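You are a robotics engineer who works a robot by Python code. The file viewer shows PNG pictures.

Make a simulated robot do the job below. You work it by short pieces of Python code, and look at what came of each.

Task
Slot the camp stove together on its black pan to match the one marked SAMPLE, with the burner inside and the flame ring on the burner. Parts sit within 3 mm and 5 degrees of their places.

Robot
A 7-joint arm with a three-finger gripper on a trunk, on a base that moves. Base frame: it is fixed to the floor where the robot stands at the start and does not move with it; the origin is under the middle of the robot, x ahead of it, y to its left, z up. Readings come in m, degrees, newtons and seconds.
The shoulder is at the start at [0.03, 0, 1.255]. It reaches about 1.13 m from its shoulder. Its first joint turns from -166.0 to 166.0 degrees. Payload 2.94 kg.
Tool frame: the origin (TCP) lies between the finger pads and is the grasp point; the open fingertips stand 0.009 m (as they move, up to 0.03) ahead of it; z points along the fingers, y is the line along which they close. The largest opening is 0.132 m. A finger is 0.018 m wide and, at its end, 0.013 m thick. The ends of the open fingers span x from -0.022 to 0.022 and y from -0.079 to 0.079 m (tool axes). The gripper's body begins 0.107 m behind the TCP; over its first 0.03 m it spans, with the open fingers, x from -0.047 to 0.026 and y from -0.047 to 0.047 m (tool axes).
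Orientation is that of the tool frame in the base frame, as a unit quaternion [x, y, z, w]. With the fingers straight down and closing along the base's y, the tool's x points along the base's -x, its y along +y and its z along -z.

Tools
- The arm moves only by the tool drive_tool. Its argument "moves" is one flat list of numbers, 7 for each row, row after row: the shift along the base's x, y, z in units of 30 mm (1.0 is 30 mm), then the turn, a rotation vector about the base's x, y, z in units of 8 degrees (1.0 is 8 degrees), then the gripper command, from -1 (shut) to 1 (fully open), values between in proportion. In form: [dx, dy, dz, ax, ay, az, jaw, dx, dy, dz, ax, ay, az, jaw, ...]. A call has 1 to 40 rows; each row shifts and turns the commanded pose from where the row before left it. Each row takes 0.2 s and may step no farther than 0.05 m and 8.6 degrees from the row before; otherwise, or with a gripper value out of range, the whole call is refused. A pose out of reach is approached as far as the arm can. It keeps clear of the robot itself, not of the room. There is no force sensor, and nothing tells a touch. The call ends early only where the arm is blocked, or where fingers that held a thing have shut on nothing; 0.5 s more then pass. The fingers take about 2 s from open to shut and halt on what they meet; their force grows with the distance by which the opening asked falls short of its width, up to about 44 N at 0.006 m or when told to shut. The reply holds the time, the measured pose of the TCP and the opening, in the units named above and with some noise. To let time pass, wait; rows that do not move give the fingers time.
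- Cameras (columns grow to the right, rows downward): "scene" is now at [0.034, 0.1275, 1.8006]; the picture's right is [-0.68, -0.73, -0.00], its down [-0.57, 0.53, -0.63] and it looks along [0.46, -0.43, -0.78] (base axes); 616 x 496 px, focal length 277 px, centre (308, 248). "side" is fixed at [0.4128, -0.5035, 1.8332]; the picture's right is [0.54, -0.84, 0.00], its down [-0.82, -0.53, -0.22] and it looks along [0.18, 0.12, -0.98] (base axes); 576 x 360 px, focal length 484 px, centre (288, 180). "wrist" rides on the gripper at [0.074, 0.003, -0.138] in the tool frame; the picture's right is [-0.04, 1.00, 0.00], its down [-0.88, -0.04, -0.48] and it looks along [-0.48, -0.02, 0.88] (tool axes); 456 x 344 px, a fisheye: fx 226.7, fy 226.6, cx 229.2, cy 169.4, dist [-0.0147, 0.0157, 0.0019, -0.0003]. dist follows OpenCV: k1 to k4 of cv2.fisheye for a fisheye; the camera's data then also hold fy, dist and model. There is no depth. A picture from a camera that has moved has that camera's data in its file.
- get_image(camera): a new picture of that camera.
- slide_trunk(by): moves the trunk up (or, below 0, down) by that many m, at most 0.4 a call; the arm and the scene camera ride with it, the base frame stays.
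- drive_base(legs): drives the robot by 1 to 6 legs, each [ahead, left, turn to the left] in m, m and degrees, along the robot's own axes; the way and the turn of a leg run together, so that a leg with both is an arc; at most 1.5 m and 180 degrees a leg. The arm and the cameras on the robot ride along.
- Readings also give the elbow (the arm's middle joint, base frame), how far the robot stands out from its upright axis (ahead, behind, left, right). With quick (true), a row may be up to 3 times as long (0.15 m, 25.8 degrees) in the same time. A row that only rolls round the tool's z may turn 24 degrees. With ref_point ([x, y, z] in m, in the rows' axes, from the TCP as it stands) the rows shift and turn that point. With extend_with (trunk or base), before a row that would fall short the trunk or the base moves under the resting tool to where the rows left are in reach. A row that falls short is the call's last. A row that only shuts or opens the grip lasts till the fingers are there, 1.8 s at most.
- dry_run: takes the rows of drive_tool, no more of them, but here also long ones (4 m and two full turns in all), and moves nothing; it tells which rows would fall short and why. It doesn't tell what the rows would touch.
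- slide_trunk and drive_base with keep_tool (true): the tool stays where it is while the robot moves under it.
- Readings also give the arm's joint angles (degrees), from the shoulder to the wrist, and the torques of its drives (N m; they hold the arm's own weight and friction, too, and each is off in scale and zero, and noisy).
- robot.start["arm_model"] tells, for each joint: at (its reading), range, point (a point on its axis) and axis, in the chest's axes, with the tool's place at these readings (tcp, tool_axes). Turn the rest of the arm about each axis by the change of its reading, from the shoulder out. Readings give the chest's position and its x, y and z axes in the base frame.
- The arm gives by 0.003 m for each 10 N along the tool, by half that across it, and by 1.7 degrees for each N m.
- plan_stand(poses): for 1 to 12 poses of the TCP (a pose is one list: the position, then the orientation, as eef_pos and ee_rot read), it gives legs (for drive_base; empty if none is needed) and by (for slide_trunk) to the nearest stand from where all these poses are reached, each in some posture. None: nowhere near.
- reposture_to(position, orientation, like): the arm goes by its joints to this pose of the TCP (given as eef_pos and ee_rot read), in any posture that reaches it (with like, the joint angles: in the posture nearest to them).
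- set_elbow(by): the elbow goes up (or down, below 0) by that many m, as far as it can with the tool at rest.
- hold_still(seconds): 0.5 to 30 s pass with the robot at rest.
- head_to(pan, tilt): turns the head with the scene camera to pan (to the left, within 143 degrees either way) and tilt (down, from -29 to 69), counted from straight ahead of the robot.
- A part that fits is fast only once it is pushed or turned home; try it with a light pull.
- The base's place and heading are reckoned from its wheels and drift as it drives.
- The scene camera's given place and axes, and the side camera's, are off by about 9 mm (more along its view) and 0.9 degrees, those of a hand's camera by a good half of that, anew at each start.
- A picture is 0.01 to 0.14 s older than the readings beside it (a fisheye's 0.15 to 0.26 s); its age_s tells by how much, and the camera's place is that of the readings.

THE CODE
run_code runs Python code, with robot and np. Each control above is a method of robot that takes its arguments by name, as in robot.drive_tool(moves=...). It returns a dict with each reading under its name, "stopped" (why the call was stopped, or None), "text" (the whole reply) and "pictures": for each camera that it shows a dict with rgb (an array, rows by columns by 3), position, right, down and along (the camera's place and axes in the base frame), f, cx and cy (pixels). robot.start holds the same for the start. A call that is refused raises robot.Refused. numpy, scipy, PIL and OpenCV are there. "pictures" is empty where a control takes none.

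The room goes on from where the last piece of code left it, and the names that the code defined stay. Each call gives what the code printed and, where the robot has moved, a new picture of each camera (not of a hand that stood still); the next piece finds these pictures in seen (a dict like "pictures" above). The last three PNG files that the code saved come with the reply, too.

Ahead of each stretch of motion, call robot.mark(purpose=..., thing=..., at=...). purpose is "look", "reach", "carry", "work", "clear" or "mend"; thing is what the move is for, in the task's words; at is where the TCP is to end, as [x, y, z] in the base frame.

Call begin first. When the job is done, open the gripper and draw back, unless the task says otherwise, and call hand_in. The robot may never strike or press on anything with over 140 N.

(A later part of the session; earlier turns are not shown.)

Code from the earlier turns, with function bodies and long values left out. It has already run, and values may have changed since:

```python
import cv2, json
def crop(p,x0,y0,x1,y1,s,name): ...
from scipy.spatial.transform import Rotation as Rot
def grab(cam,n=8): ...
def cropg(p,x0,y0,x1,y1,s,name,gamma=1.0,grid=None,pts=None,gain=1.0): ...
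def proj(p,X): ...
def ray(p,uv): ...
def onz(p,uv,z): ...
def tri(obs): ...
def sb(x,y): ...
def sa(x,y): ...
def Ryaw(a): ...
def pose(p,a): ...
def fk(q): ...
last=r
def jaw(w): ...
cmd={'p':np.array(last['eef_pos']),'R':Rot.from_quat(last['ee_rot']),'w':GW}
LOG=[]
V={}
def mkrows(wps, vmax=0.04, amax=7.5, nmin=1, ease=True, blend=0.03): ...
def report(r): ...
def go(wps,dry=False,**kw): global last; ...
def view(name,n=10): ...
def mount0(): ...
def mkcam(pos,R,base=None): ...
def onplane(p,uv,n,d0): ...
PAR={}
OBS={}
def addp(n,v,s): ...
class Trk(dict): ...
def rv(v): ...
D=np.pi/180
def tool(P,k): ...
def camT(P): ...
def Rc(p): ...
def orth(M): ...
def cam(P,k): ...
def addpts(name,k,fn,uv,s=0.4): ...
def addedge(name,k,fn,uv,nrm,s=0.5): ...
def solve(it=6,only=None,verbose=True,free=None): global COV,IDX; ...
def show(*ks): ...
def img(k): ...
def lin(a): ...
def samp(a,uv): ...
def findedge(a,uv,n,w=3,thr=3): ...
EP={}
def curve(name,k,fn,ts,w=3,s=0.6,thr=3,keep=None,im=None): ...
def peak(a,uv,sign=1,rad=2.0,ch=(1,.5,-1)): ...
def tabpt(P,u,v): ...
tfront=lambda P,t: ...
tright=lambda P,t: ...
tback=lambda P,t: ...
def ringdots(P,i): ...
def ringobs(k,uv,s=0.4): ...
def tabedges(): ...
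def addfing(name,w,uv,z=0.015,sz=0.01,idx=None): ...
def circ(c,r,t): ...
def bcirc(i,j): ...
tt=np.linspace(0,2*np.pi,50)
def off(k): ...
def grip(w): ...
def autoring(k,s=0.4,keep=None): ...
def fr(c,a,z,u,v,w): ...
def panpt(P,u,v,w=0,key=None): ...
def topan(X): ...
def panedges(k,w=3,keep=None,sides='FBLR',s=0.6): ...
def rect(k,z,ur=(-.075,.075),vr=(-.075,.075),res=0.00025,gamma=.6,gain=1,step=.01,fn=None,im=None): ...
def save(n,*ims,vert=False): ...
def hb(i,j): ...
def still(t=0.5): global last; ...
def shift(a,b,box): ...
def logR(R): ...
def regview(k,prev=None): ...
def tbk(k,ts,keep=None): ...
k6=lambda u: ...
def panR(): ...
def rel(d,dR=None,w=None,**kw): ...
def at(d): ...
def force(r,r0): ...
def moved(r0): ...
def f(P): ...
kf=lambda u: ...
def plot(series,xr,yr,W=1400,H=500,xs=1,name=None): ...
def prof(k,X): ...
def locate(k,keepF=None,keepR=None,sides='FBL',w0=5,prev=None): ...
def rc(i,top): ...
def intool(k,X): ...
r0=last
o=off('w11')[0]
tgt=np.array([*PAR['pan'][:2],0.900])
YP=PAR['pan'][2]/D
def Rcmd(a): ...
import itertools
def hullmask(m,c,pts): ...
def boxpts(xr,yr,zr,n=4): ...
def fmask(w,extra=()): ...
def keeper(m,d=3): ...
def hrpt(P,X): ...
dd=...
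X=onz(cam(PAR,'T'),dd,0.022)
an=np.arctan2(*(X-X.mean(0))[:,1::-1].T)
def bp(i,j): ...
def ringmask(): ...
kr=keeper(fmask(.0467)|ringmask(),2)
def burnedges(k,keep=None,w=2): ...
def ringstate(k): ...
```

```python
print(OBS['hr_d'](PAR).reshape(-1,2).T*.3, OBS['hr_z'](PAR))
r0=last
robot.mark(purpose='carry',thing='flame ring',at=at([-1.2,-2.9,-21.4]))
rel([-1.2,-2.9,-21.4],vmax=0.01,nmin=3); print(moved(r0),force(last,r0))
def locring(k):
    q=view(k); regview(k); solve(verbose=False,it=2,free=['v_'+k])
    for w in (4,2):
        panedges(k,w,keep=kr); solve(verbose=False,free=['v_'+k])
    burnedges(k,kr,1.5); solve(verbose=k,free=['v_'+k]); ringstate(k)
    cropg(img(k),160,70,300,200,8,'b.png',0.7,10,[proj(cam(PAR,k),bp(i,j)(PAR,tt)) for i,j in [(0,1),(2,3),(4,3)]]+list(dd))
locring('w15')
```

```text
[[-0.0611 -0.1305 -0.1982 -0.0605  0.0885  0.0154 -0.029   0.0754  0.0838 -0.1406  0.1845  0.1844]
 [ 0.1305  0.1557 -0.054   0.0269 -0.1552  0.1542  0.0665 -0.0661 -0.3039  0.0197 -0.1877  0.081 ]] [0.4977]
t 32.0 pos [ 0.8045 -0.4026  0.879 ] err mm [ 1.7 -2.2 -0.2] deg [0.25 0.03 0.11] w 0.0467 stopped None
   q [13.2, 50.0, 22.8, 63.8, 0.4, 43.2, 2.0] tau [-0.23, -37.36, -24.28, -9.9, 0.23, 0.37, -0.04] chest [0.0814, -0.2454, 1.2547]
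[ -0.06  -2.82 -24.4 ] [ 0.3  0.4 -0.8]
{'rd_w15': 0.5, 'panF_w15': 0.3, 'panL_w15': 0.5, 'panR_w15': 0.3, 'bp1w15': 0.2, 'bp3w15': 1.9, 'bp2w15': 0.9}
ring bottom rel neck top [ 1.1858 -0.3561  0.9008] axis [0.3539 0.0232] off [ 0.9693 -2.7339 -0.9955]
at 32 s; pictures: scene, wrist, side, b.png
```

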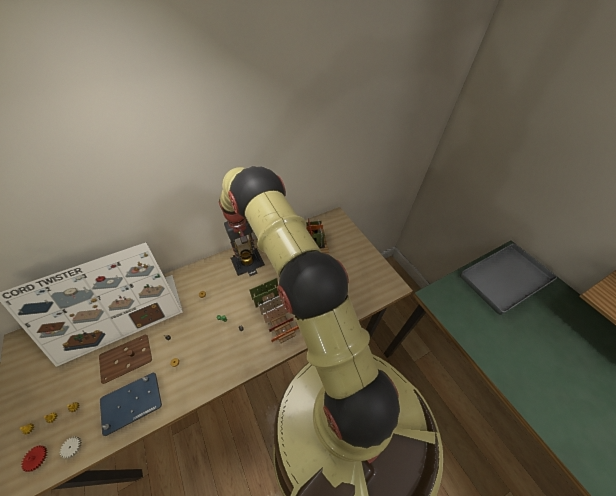

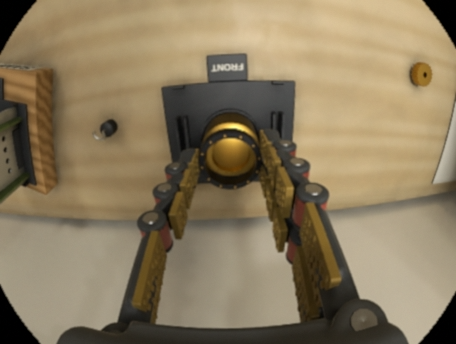

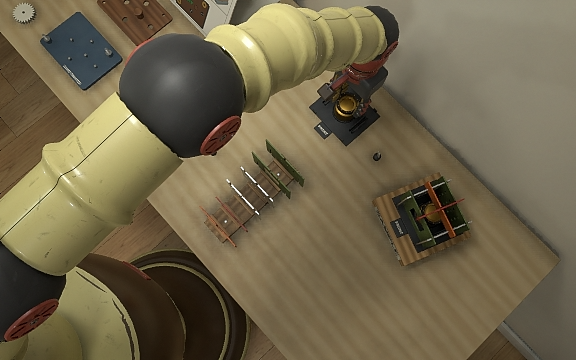

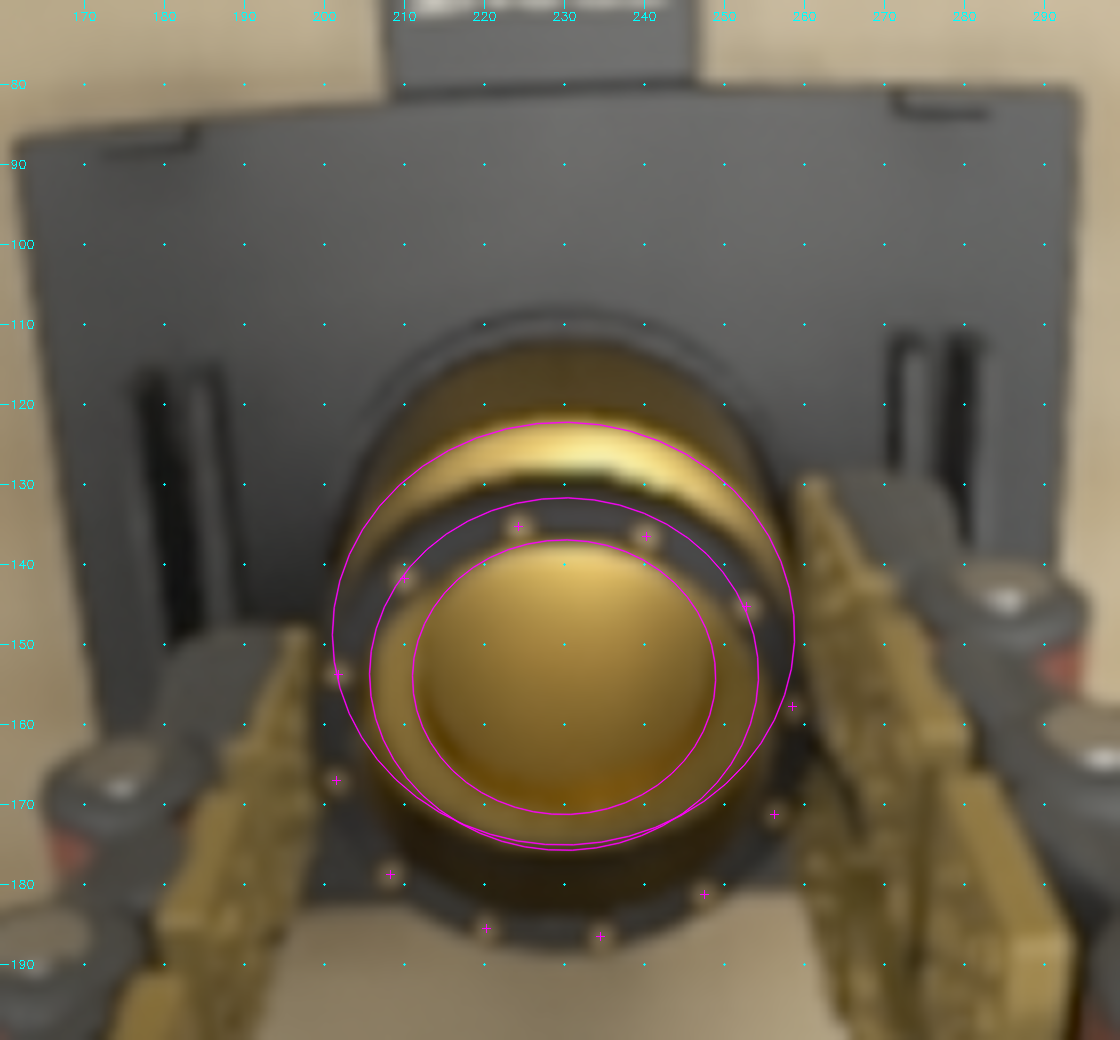

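```python
def path(ds,w=None,settle=1):
    # ds: list of pan-frame steps in mm, one row each
    global last
    rows=[]; w=cmd['w'] if w is None else w
    for d in list(ds)+[[0,0,0]]*settle:
        d=list(d)+[0]*(6-len(d)); dp=panR()@np.array(d[:3],float)/1000; da=panR()@np.array(d[3:],float)
        rows+=list(dp/0.03)+list(da/8)+[jaw(w)]; cmd['p']=cmd['p']+dp; cmd['R']=Rot.from_rotvec(da*D)*cmd['R']
    cmd['w']=w; r0=last; last=robot.drive_tool(moves=[float(x) for x in rows]); LOG.append((dict(cmd),{a:b for a,b in last.items() if a!='pictures'})); report(last)
    if last['stopped']: print(last['text'])
    print('moved',moved(r0),'F',force(last,FREF))
FREF=V['w15']['read']
robot.mark(purpose='carry',thing='flame ring',at=at([-1.2,0.2,-3]))
path([[-1.2,0.2,0],[0,0,-.8],[0,0,-1.2],[0,0,-1]])
locring('w16')
```

```text
t 33.2 pos [ 0.8017 -0.4027  0.8754] err mm [ 0.  -2.8 -0.8] deg [0.25 0.03 0.11] w 0.0467 stopped None
   q [13.2, 50.1, 23.1, 63.9, 0.4, 42.8, 2.0] tau [-0.38, -37.78, -23.67, -9.43, 0.17, 0.36, -0.07] chest [0.0816, -0.2454, 1.2547]
moved [-2.68 -0.83 -3.6 ] F [0.4 0.  0. ]
{'rd_w16': 0.6, 'panF_w16': 0.3, 'panB_w16': 0.9, 'panL_w16': 0.6, 'panR_w16': 0.2, 'bp3w16': 0.8}
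ring bottom rel neck top [-0.4895 -0.2077 -2.9924] axis [0.343  0.0534] off [ 0.4986 -2.6769 -1.8887]
at 33 s; pictures: scene, wrist, side, b.png
```

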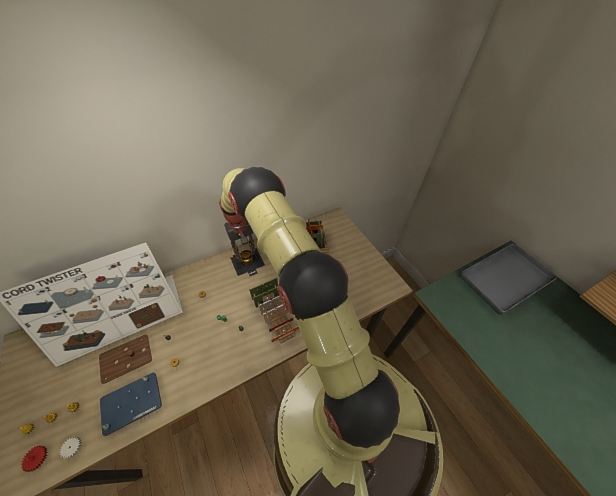

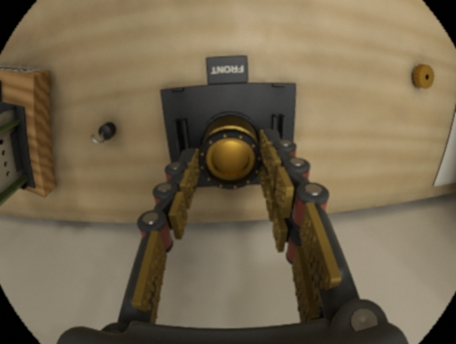

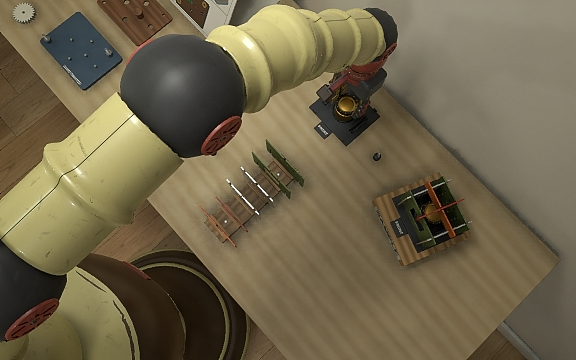

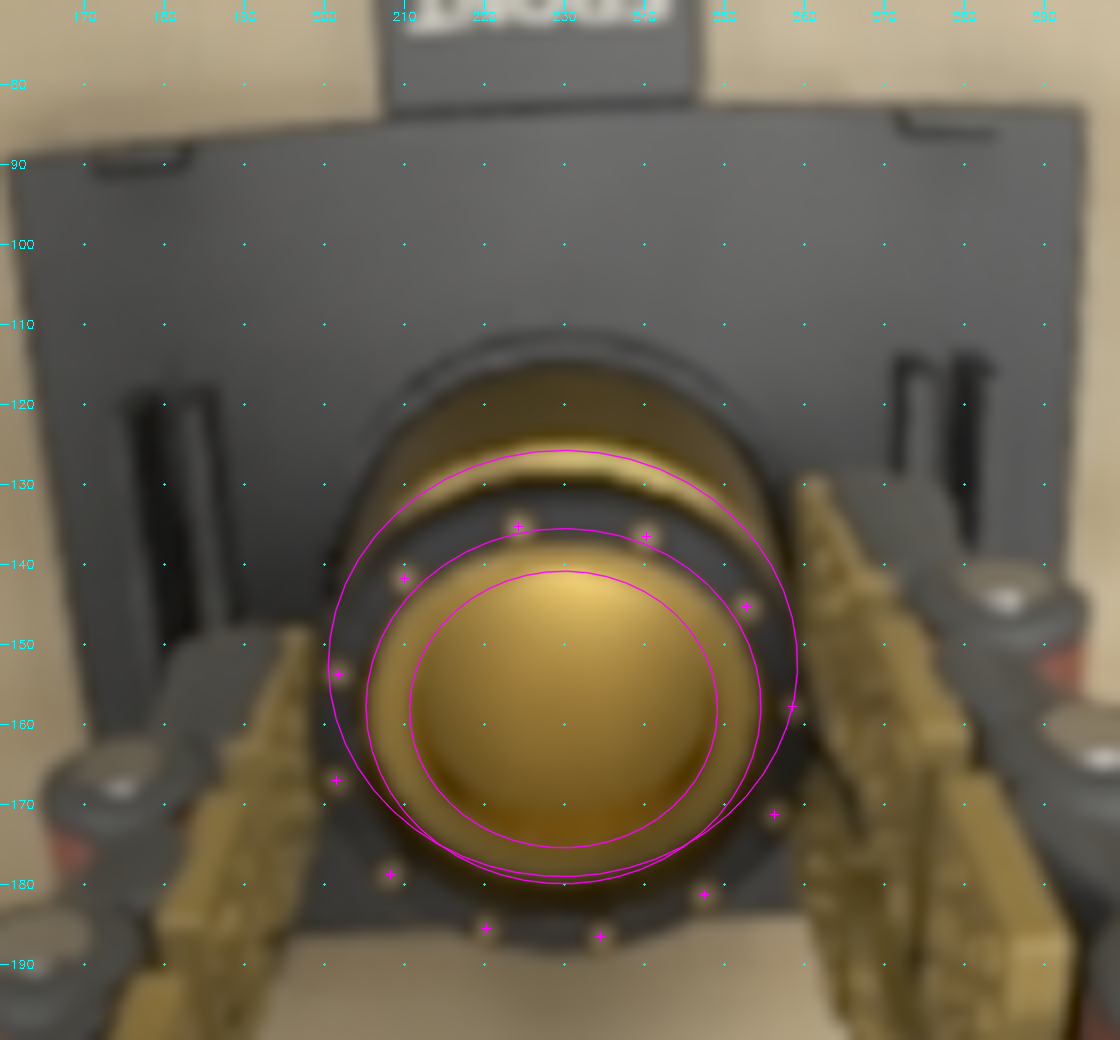

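```python
robot.mark(purpose='work',thing='flame ring',at=at([0.2,0,-5]))
path([[0.2,0,-2],[0,0,-2],[0,0,-1]])
locring('w17')
```

```text
t 34.1 pos [ 0.8033 -0.4024  0.8716] err mm [ 1.4 -2.4  0.4] deg [ 0.36  0.01 -0.01] w 0.0467 stopped None
   q [13.1, 50.6, 23.0, 63.6, 0.4, 42.7, 2.0] tau [-0.59, -37.79, -23.54, -9.54, 0.25, 0.2, -0.14] chest [0.0816, -0.2454, 1.2547]
moved [ 1.47  0.71 -3.8 ] F [-0.1 -0.3  0.5]
{'rd_w17': 0.6, 'panF_w17': 0.2, 'panB_w17': 0.8, 'panL_w17': 0.6, 'panR_w17': 0.3, 'bp3w17': 0.6}
ring bottom rel neck top [ 0.3696  0.0704 -6.0394] axis [0.306  0.1677] off [ 1.2108 -2.6481  0.0643]
at 34 s; pictures: scene, wrist, side, b.png
```

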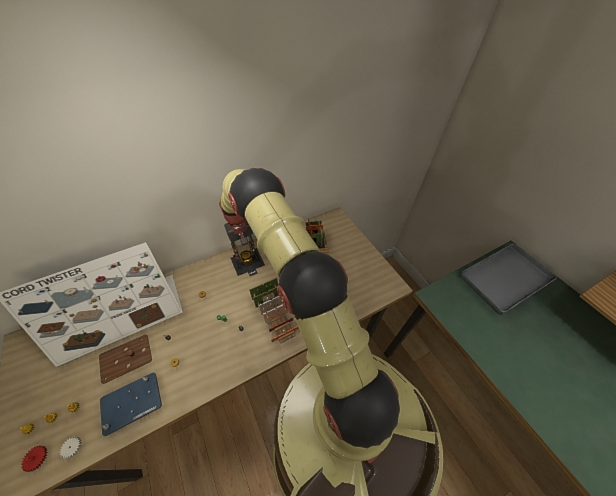

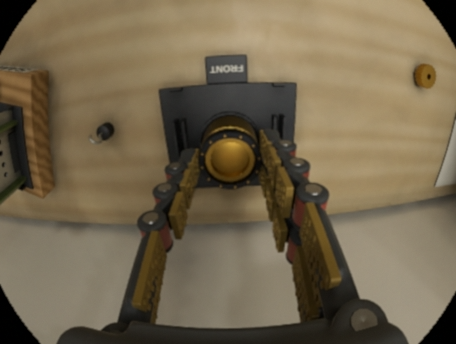

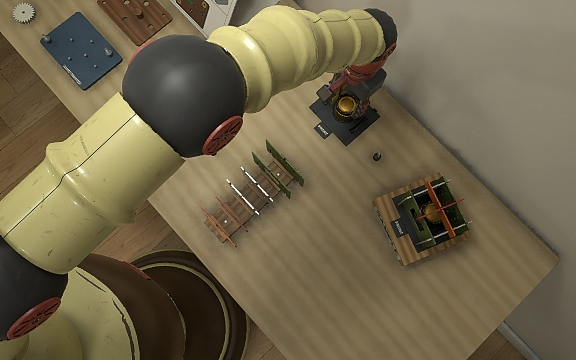

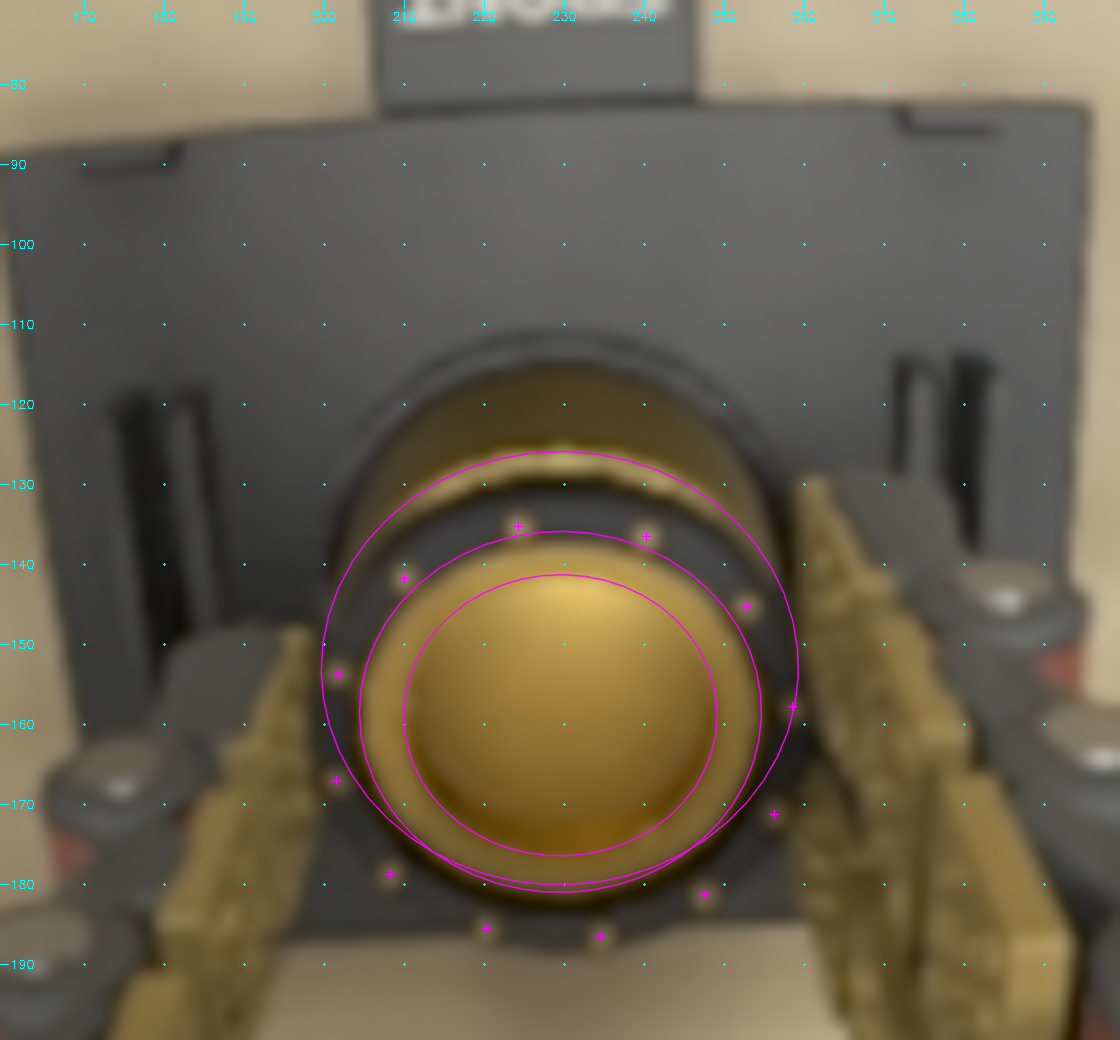

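```python
robot.mark(purpose='work',thing='flame ring',at=at([-0.2,0,-4]))
path([[-0.2,0,-2],[0,0,-2]])
locring('w18')
```

```text
t 34.8 pos [ 0.8034 -0.4027  0.8716] err mm [ 1.7 -2.8  4.4] deg [ 0.23 -0.08  0.22] w 0.0467 stopped None
   q [13.1, 50.8, 23.1, 63.5, 0.3, 42.5, 2.1] tau [0.13, -32.79, -20.97, -8.83, 0.28, 0.06, -0.13] chest [0.0823, -0.2447, 1.2544]
moved [ 0.18 -0.26  0.  ] F [-1.5  0.1  7.1]
{'rd_w18': 0.7, 'panF_w18': 0.2, 'panB_w18': 0.5, 'panL_w18': 0.5, 'panR_w18': 0.5, 'bp3w18': 0.5}
ring bottom rel neck top [-0.1195 -0.0283 -6.8703] axis [0.3956 0.0696] off [ 0.8717 -2.6019  3.2322]
at 35 s; pictures: scene, wrist, side, b.png
```

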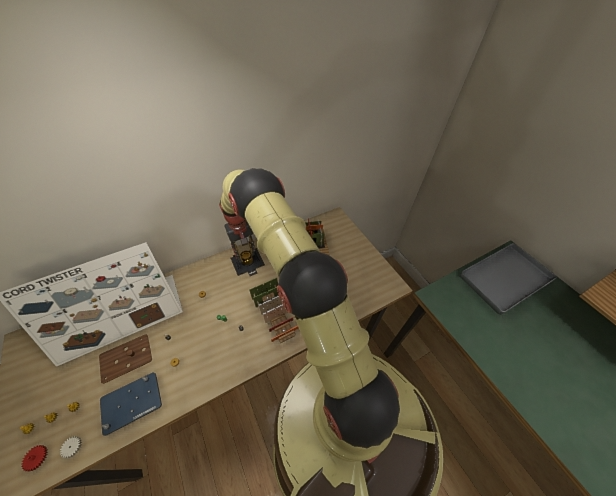

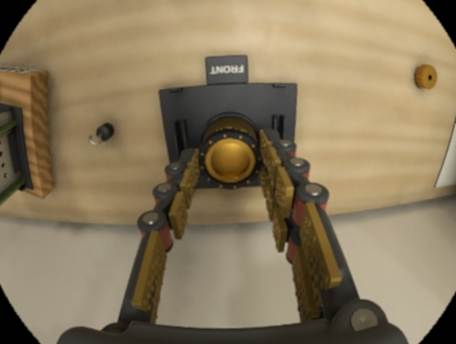

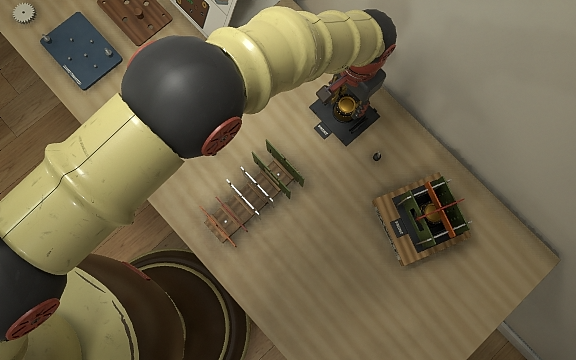

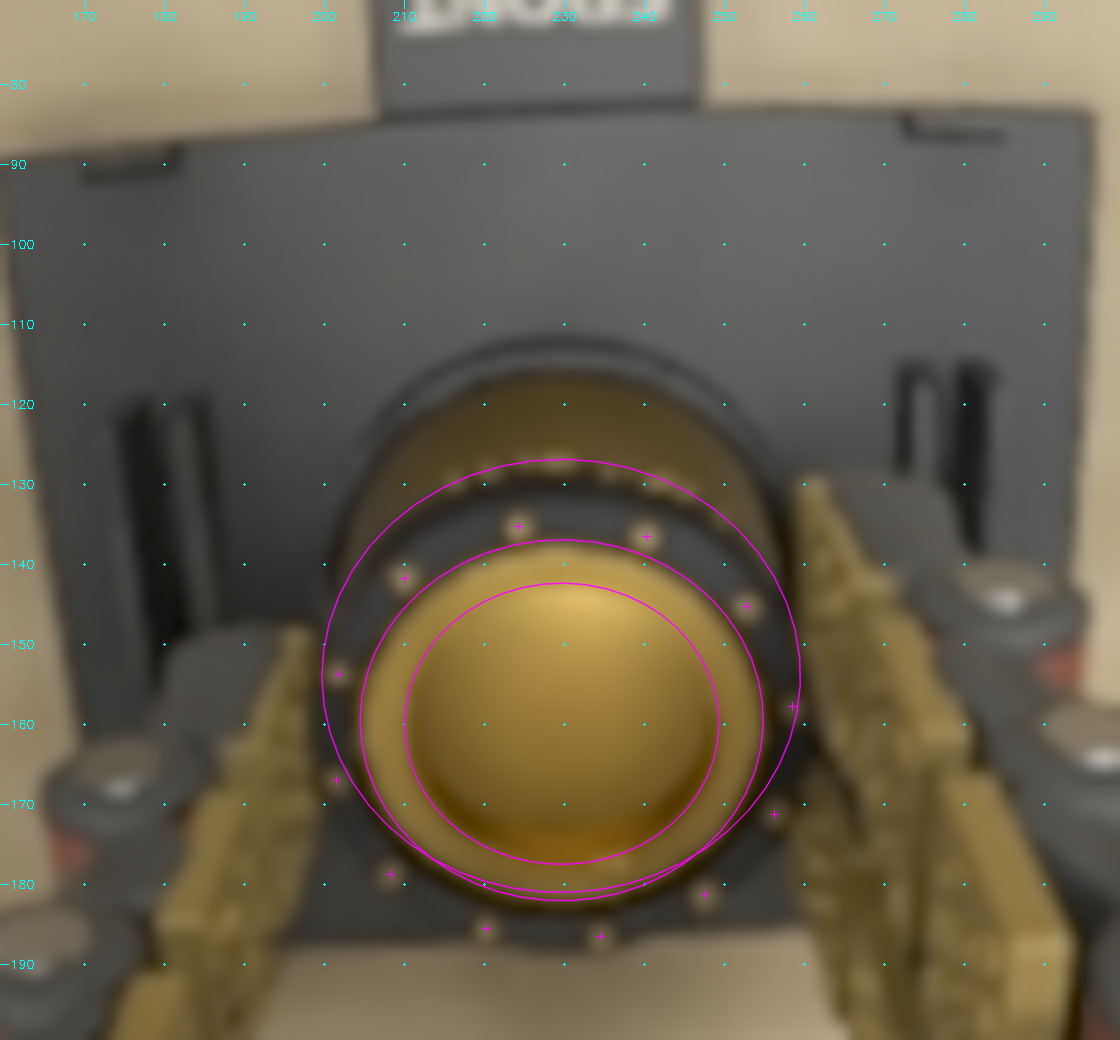

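```python
def c5(x,y): return (170+x/8-.5,180+y/8-.5)
def c1(x,y): return (215+x/8-.5,240+y/8-.5)
for n,ob in [('orL',[('S',sa(548,172)),('w5',c5(862,585)),('w1',c1(537,606))]),('orR',[('S',sa(765,605)),('w5',c5(299,850))]),('redB',[('S',sa(835,313)),('w5',c5(738,847)),('w1',c1(313,632))]),('redF',[('S',sa(455,475)),('w5',c5(343,587))]),
  ('gFL',[('S',sa(400,240)),('w5',c5(716,372))]),('gFR',[('S',sa(608,668)),('w5',c5(150,684))]),('gBR',[('S',sa(878,552)),('w5',c5(440,862))]),
  ('panFL',[('S',sa(255,310)),('w11',(181,260.5)),('w14',(38.5,98.7))]),('panFR',[('S',sa(463,743)),('w1',c1(320,222))])]:
    print(n,tri([(cam(PAR,k),uv) for k,uv in ob]))
save('a.png',cropg(img('w11'),150,228,260,330,8,None,0.6,10),cropg(img('w14'),0,90,60,192,8,None,0.6,10))
save('b.png',cropg(img('w2'),238,222,335,325,8,None,0.6,10),cropg(img('w3'),352,215,440,318,8,None,0.6,10))
```

```text
orL (array([ 0.7233, -0.6229,  0.9287]), [array([0.1, 0.4]), array([ 0.4, -0.9]), array([-0.1,  0.4])])
orR (array([ 0.6617, -0.7162,  0.9277]), [array([-0.1,  0.1]), array([0.2, 0.1])])
redB (array([ 0.7324, -0.6965,  0.9271]), [array([-0. , -0.2]), array([-0.3, -0.2]), array([-0.1,  0.1])])
redF (array([ 0.6503, -0.6401,  0.9304]), [array([ 0.6, -0.9]), array([-1.7, -0.8])])
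gFL (array([ 0.6948, -0.6027,  0.9134]), [array([-0. ,  0.1]), array([0.1, 0. ])])
gFR (array([ 0.6318, -0.6955,  0.9136]), [array([-0.2,  0.3]), array([0.5, 0.2])])
gBR (array([ 0.6915, -0.7362,  0.9129]), [array([-0.1,  0.2]), array([0.3, 0.1])])
panFL (array([ 0.683 , -0.5889,  0.8304]), [array([-0.3,  0. ]), array([ 0.6, -0.4]), array([-0.9, -0. ])])
panFR (array([ 0.6151, -0.6918,  0.8332]), [array([0.4, 0.1]), array([ 0.3, -0.1])])
at 35 s; pictures: a.png, b.png
```

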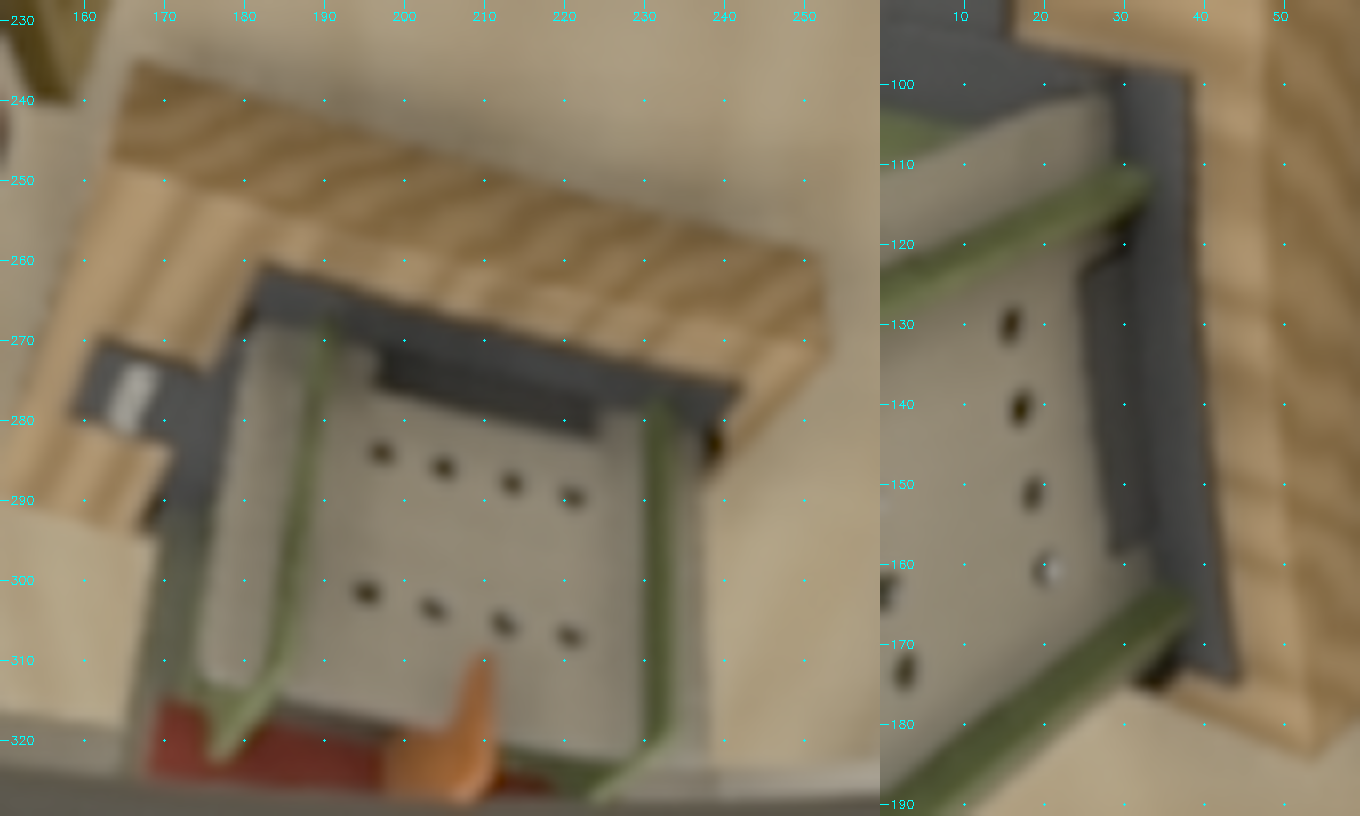

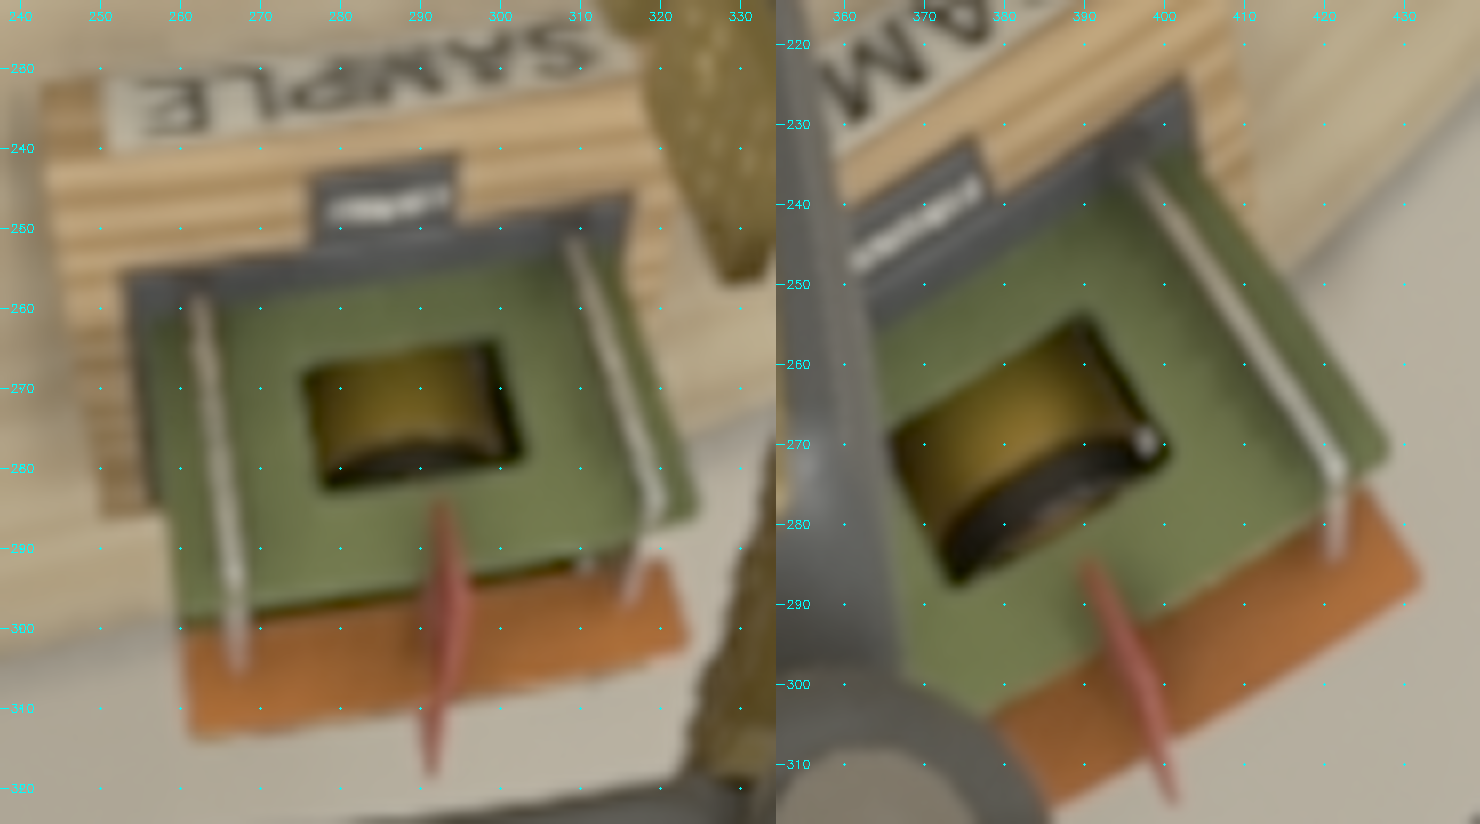

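```python
addp('samp',[0.6928,-0.6695,-34.1*D,0.833],[.01,.01,.1,.01]); addp('sdim',[.036,.056,.080,.095,.056,.049],[.005]*6)
def spt(P,u,v,w): s=P['samp']; return fr(s,s[2],s[3],u,v,w)
def sp(n):
    def f(P):
        g,L,H,B,lo,lr=P['sdim']; a,b,h=P['pdim']
        return spt(P,*{'orL':(0,lo,B),'orR':(0,-lo,B),'redB':(lr,0,B),'redF':(-lr,0,B),'gFL':(-g,L,H),'gFR':(-g,-L,H),'gBR':(g,-L,H),'gBL':(g,L,H),'panFL':(-a,b,-h),'panFR':(-a,-b,-h),'panBL':(a,b,-h)}[n])[None]
    return f
def c2(x,y): return (238+x/8-.5,222+y/8-.5)
def c3(x,y): return (352+(x-776)/8-.5,215+y/8-.5)
def c11(x,y): return (150+x/8-.5,228+y/8-.5)
for n,ob in [('orL',[('S',sa(548,172)),('w5',c5(866,582)),('w1',c1(537,606)),('w2',c2(690,648)),('w3',c3(1425,585))]),('orR',[('S',sa(765,605)),('w5',c5(299,850)),('w2',c2(189,738))]),('redB',[('S',sa(835,313)),('w5',c5(738,847)),('w1',c1(313,632)),('w2',c2(431,778)),('w3',c3(1173,803))]),('redF',[('w5',c5(343,587))]),
  ('gFL',[('S',sa(400,240)),('w5',c5(716,372)),('w2',c2(700,515)),('w3',c3(1393,452))]),('gFR',[('S',sa(608,668)),('w5',c5(150,684)),('w2',c2(180,622))]),('gBR',[('S',sa(878,552)),('w5',c5(440,862))]),('gBL',[('S',sa(660,130))]),
  ('panFL',[('S',sa(255,310)),('w11',c11(260,262)),('w14',(38.5,98.5)),('w2',c2(634,189)),('w3',c3(1185,70))]),('panFR',[('S',sa(463,743)),('w1',c1(320,222)),('w2',c2(120,270))]),('panBL',[('w11',c11(743,383)),('w14',(44.7,175.2))])]:
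    for k,uv in ob: addpts('sm'+n+k,k,sp(n),[uv],0.8)
solve(verbose='sm'); show('samp','sdim','mount','table')
ims=[]
for k,b in [('w4',(365,268,435,330)),('w3',(350,240,420,302))]:
    L=[proj(cam(PAR,k),spt(PAR,.0238*np.cos(tt[10:35]),.0238*np.sin(tt[10:35]),z)) for z in (.0352,.0454)]
    ims.append(cropg(img(k),*b,12,None,0.5,10,L))
save('a.png',*ims)
save('b.png',*[rect(k,0,(-.01,.11),(-.07,.07),fn=lambda z,v,w:spt(PAR,-.0375,v,z)) for k in('w2','w3')],rect('w11',0,(-.01,.11),(-.07,.07),fn=lambda z,u,w:spt(PAR,u,.0455,z)))
```

```text
{'smorLS': 0.1, 'smorLw5': 0.8, 'smorLw1': 0.3, 'smorLw2': 0.2, 'smorLw3': 0.3, 'smorRS': 0.1, 'smorRw5': 0.2, 'smorRw2': 0.4, 'smredBS': 0.5, 'smredBw5': 0.2, 'smredBw1': 0.4, 'smredBw2': 0.3, 'smredBw3': 0.2, 'smredFw5': 0.4, 'smgFLS': 0.1, 'smgFLw5': 0.2, 'smgFLw2': 0.4, 'smgFLw3': 0.3, 'smgFRS': 0.4, 'smgFRw5': 0.5, 'smgFRw2': 1.5, 'smgBRS': 0.3, 'smgBRw5': 0.2, 'smgBLS': 0.2, 'smpanFLS': 0.1, 'smpanFLw11': 0.3, 'smpanFLw14': 0.6, 'smpanFLw2': 0.2, 'smpanFLw3': 0.5, 'smpanFRS': 0.2, 'smpanFRw1': 1.0, 'smpanFRw2': 0.2, 'smpanBLw11': 0.6, 'smpanBLw14': 0.3}
samp [ 0.6928 -0.6693 -0.5904  0.8337] +- [0.0006 0.0006 0.0048 0.0012]
sdim [0.0356 0.0563 0.0798 0.0946 0.056  0.0477] +- [0.0006 0.0004 0.0009 0.0008 0.0005 0.0008]
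mount [ 0.0007 -0.0073  0.0079 -0.0106 -0.0003  0.0002] +- [0.0003 0.0005 0.0009 0.0024 0.0025 0.0012]
table [ 0.2316 -0.8214  0.8    -0.2465  0.5585] +- [0.0007 0.0008 0.001  0.0012 0.0011]
at 35 s; pictures: a.png, b.png
```

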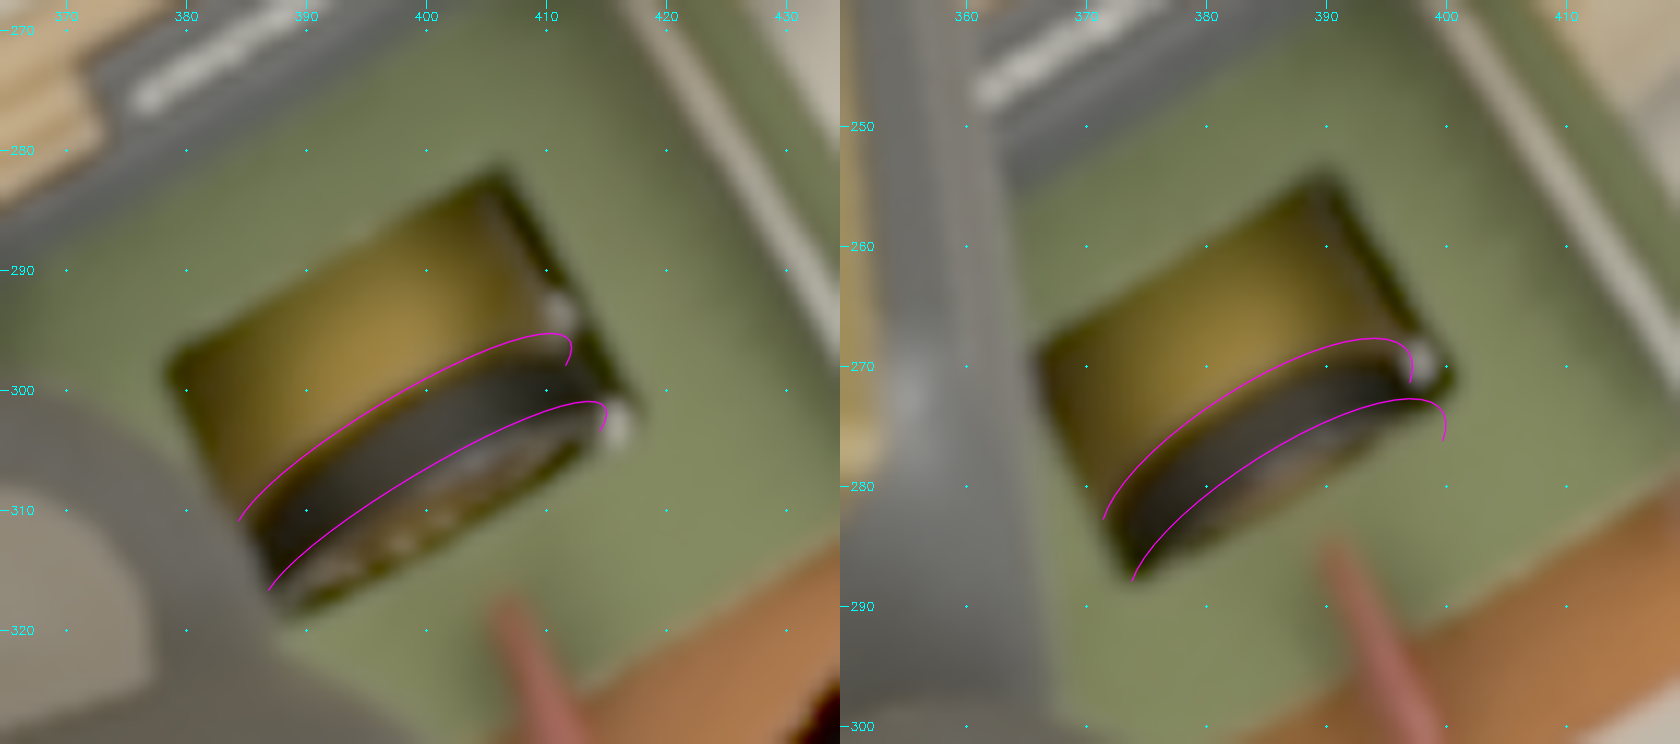

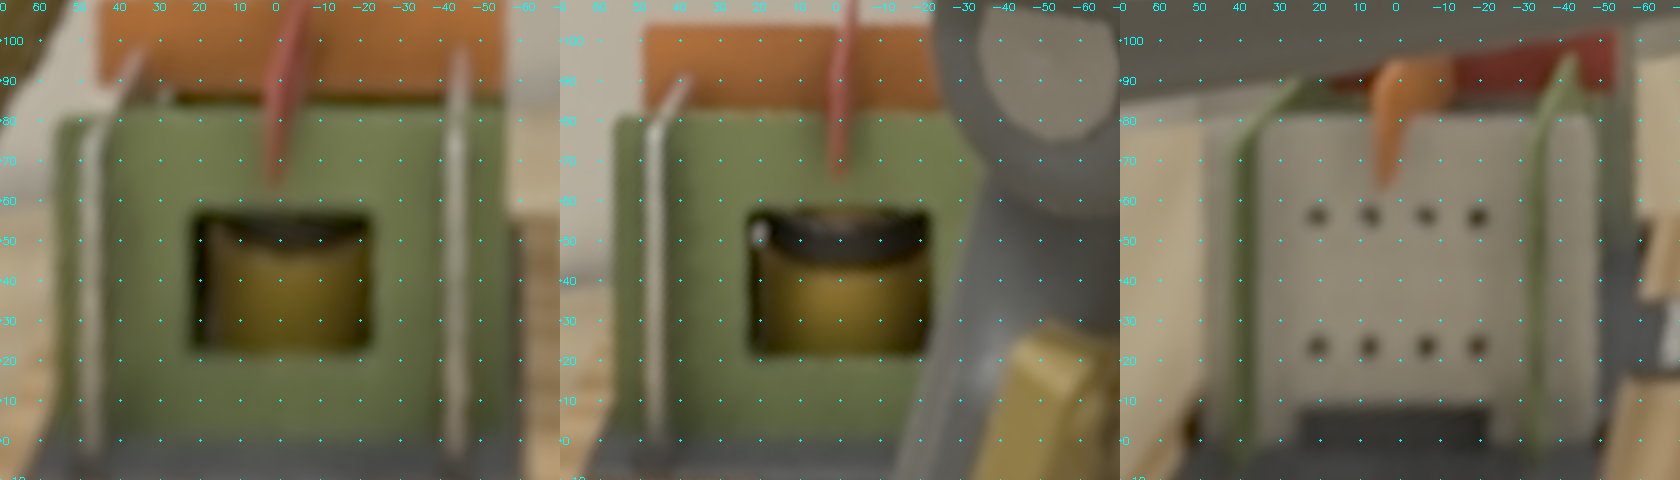

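```python
TH=0.003
addp('dS',[0.048,0.080,0.0015],[.001,.001,.0003]); addp('dG',[0.056,0.080,0.0015],[.001,.001,.0003]); addp('dO',[0.056,0.025,0.0015],[.001,.005,.0003]); addp('dR',[0.048,0.025,0.0015],[.001,.005,.0003])
DK={'s1':'dS','s2':'dS','gF':'dG','gB':'dG','or':'dO','rd':'dR'}
# plate frame: origin top centre, a along, n normal, h up.  pose: xyz, yaw(of n), lean, roll
def plR(p): return rv([0,0,p[3]])@rv([p[5],p[4],0])
def plpt(P,key,n,a,h):
    p=P[key]; X=np.stack(np.broadcast_arrays(*[np.asarray(x,float) for x in(n,a,h)]),-1); return X@plR(p).T+p[:3]
def c12(x,y): return (290+x/6.5-.5,15+y/6.5-.5)
def cS(x,y): return (190+x/8-.5,130+y/8-.5)
def a2(x,y): return (335+x/9-.5,10+y/9-.5)
def b2(x,y): return (350+x/8-.5,110+y/8-.5)
def c6(x,y): return (x/8-.5,105+y/8-.5)
CO={('s1',-1):[('S',cS(551,678)),('w2',a2(562,862)),('w12',c12(310,665))],('s1',1):[('S',cS(292,394)),('w2',a2(990,637)),('w12',c12(975,68))],
('s2',-1):[('S',cS(664,573)),('w2',b2(414,187)),('w12',c12(490,972))],('s2',1):[('S',cS(407,292)),('w2',a2(1015,870))],
('gF',-1):[('S',cS(805,497)),('w2',b2(400,406)),('w12',(374,205.8)),('w6',c6(273,1034))],('gF',1):[('S',cS(497,170)),('w2',b2(817,148))],
('gB',-1):[('S',cS(917,394)),('w2',b2(405,577)),('w12',(386,230.2)),('w6',c6(433,1062))],('gB',1):[('S',cS(611,70)),('w2',b2(817,320)),('w6',c6(50,288))],
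('rd',-1):[('S',cS(461,812)),('w2',a2(272,533))],('rd',1):[('S',cS(207,535)),('w2',a2(708,349))],
('or',-1):[('S',cS(370,934)),('w2',a2(143,299))],('or',1):[('S',cS(77,608)),('w2',a2(680,108))]}
E={}
for (n,s),ob in CO.items():
    X,e=tri([(cam(PAR,k),uv) for k,uv in ob]); E[n,s]=X; print(n,s,X,e)
for n in DK:
    c=(E[n,1]+E[n,-1])/2; addp('k_'+n,[*c,-14.3*D,0,0],[.01,.01,.01,2*D,2*D,.1*D])
    for s in(1,-1):
        for k,uv in CO[n,s]: addpts(f'k_{n}{s}{k}',k,lambda P,n=n,s=s:plpt(P,'k_'+n,[0],s*P[DK[n]][0],0),[uv],0.8)
solve(verbose=False); show(*['k_'+n for n in DK],'dS','dG','dO','dR')
def prect(k,key,side,hr=(-.09,.01),ar=(-.065,.065),res=.00022,**kw): return rect(k,0,hr,ar,res=res,fn=lambda h,a,w:plpt(PAR,key,side*.0015,a,h),**kw)
save('a.png',np.hstack([prect('w12','k_s1',-1),prect('w13','k_s1',-1),prect('w12','k_s2',-1)]),np.hstack([prect('w6','k_gB',1),prect('w11','k_gB',1),prect('w2','k_gF',-1)]),vert=True)
```

```text
s1 -1 [ 0.4972 -0.3815  0.889 ] [array([-0.1, -0.3]), array([ 0.2, -0.2]), array([-1.3,  0.7])]
s1 1 [ 0.5212 -0.2876  0.8862] [array([ 0., -0.]), array([ 0.6, -0.3]), array([-1. ,  0.8])]
s2 -1 [ 0.534  -0.3904  0.8884] [array([-0.1, -0.1]), array([ 0.1, -0. ]), array([-0.5,  0.3])]
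s2 1 [ 0.5585 -0.2966  0.8855] [array([-0.1,  0. ]), array([-0. ,  0.1])]
gF -1 [ 0.5699 -0.4079  0.8872] [array([-0.4, -0.7]), array([-0.8,  0.2]), array([-1. ,  0.4]), array([-0.5,  0. ])]
gF 1 [ 0.5971 -0.2978  0.8862] [array([-0.1,  0. ]), array([-0. ,  0.1])]
gB -1 [ 0.6064 -0.4174  0.8872] [array([-0.4, -0.2]), array([-0.2,  0.4]), array([-0.8,  0.6]), array([-0.2, -0.4])]
gB 1 [ 0.6337 -0.3081  0.888 ] [array([-0.1,  0.5]), array([-0.2,  0.8]), array([-0.6, -1.2])]
rd -1 [ 0.4596 -0.3749  0.8376] [array([-0.4,  0.1]), array([-0.1,  0.6])]
rd 1 [ 0.484  -0.2783  0.8324] [array([-0.1,  0. ]), array([-0. ,  0.1])]
or -1 [ 0.4211 -0.3731  0.8377] [array([-0.4,  0.1]), array([-0. ,  0.6])]
or 1 [ 0.4494 -0.2611  0.8327] [array([-0.1,  0.1]), array([0. , 0.2])]
k_s1 [ 0.5096 -0.3344  0.8873 -0.2355  0.     -0.0001] +- [0.0009 0.0007 0.0015 0.0068 0.0349 0.0017]
k_s2 [ 0.5462 -0.3439  0.8875 -0.2414  0.     -0.0001] +- [0.0011 0.0007 0.0016 0.0124 0.0349 0.0017]
k_gF [ 0.5835 -0.353   0.8871 -0.2373  0.     -0.    ] +- [0.0009 0.0006 0.0012 0.011  0.0349 0.0017]
k_gB [ 0.6197 -0.3628  0.8875 -0.2442 -0.      0.0002] +- [0.0008 0.0006 0.0011 0.011  0.0349 0.0017]
k_or [ 0.4352 -0.3171  0.8348 -0.2453  0.     -0.    ] +- [0.001  0.0015 0.0027 0.0108 0.0349 0.0017]
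k_rd [ 0.4718 -0.3266  0.8347 -0.2408  0.     -0.    ] +- [0.0011 0.0014 0.0027 0.0129 0.0349 0.0017]
dS [0.0478 0.08   0.0015] +- [0.0004 0.001  0.0003]
dG [0.0561 0.08   0.0015] +- [0.0004 0.001  0.0003]
dO [0.0563 0.025  0.0015] +- [0.0006 0.005  0.0003]
dR [0.0483 0.025  0.0015] +- [0.0006 0.005  0.0003]
at 35 s; pictures: a.png
```

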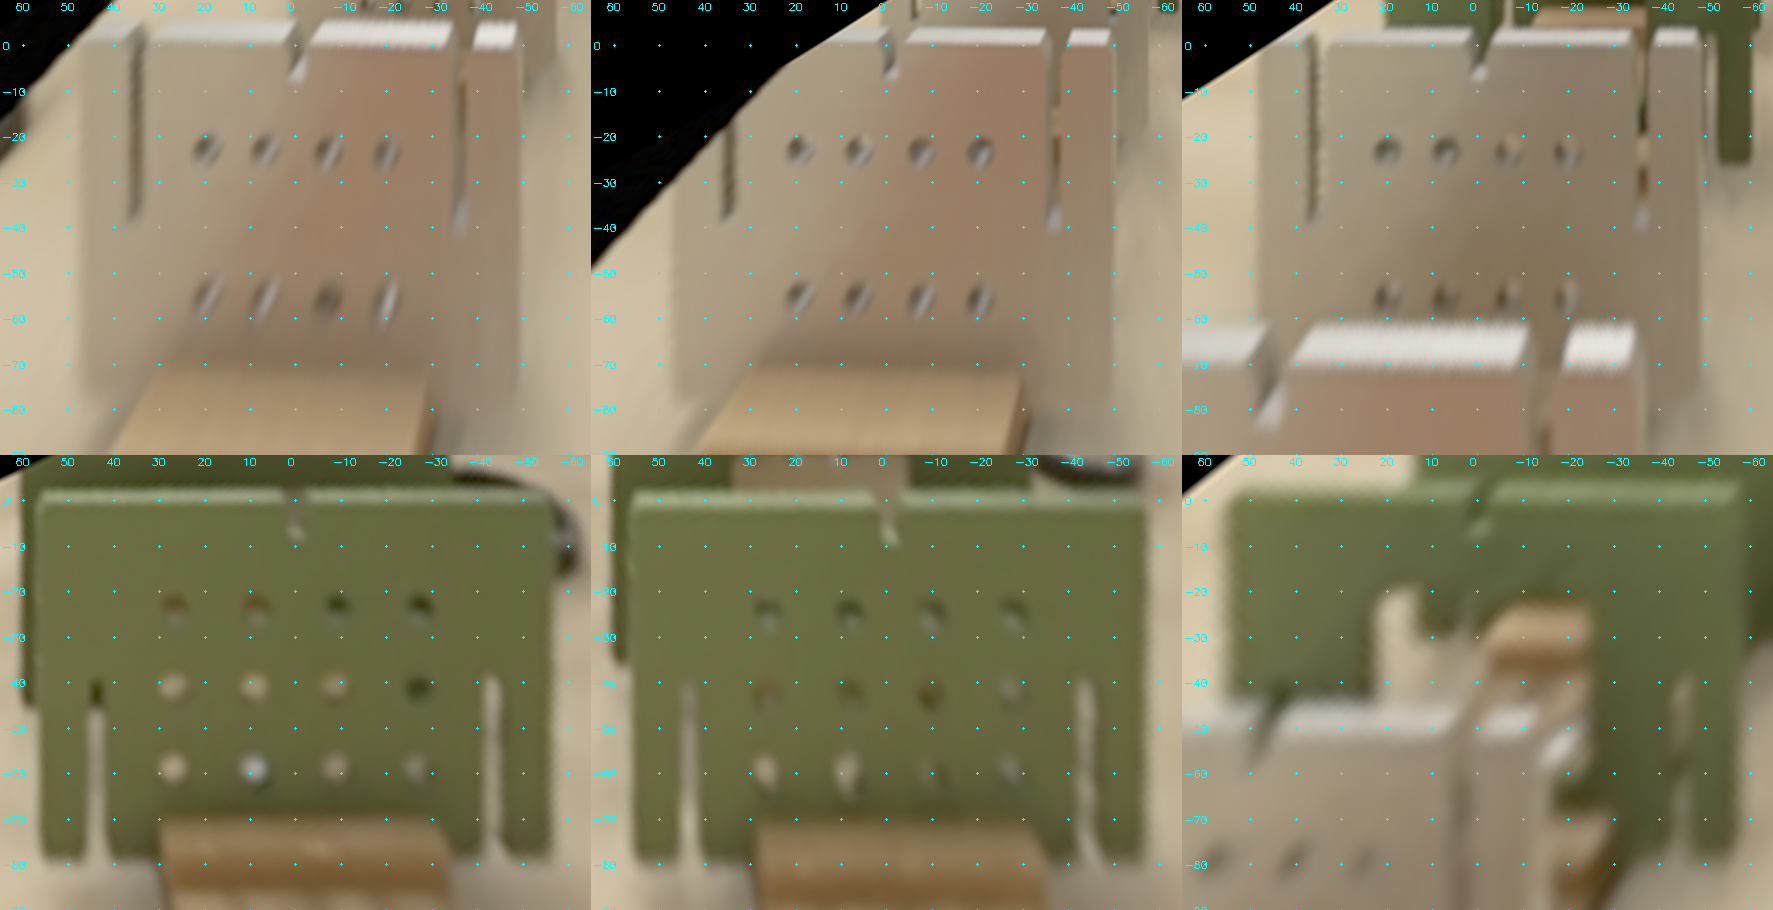

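```python
robot.mark(purpose='clear',thing='flame ring',at=at([0,0,3]))
go([(cmd['p']+[0,0,.003],cmd['R'],0.060)],nmin=1)
print(last['gripper_width'])
if last['gripper_width']<0.056: grip(0.060)
YR=-14.1
o=PAR['coff'][:3].copy()
tgt=np.array([*PAR['k_s1'][:2],0.934])
robot.mark(purpose='reach',thing='steel side plate',at=list(tgt))
_mk=mkrows
def mkrows(wps,settle=0,**kw):
    rows=_mk(wps,**kw); return rows+([0.]*6+[rows[-1]])*settle
go([(cmd['p']+[0,0,.03],cmd['R'],0.060),(cmd['p']+[-.03,.007,.085],Rcmd(-22),0.055),([0.53,-0.337,0.955],Rcmd(YR-88),0.018),(tgt-o,Rcmd(YR-90),0.018)],blend=0.04,settle=1)
q=view('w19'); regview('w19'); solve(verbose=False,it=2,free=['v_w19'])
def plwire(k,key,dk):
    L,H,t=PAR[dk]; c=cam(PAR,k); out=[]; s=np.linspace(-1,1,12)
    for n in(-t,t):
        out.append(proj(c,np.vstack([plpt(PAR,key,n,s*L,0),plpt(PAR,key,n,L,-(s+1)/2*H),plpt(PAR,key,n,-s*L,-H),plpt(PAR,key,n,-L,(s-1)/2*H)])))
    return out
cropg(img('w19'),0,0,456,344,2.4,'a.png',0.7,20,[l for n in DK for l in plwire('w19','k_'+n,DK[n])])
cropg(img('w19'),130,60,400,220,6,'b.png',0.7,10)
```

```text
t 36.1 pos [ 0.8029 -0.4024  0.8713] err mm [ 1.2 -2.5  1.1] deg [ 0.23 -0.08 -0.01] w 0.0602 stopped None
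   q [13.1, 50.5, 23.2, 63.7, 0.3, 42.5, 2.1] tau [-0.48, -36.67, -24.03, -9.86, 0.24, 0.36, -0.09] chest [0.0821, -0.2454, 1.2538]
0.0602
t 40.2 pos [ 0.5101 -0.335   0.9329] err mm [ 0.5 -3.2 -0.4] deg [ 0.1  -0.36  0.33] w 0.0184 stopped None
   q [12.8, 10.4, 40.9, 110.3, 0.3, 17.9, 90.9] tau [0.19, -20.73, -17.36, -5.34, 0.28, 0.3, -0.12] chest [0.0788, -0.2438, 1.2544]
at 40 s; pictures: scene, wrist, side, a.png, b.png
```

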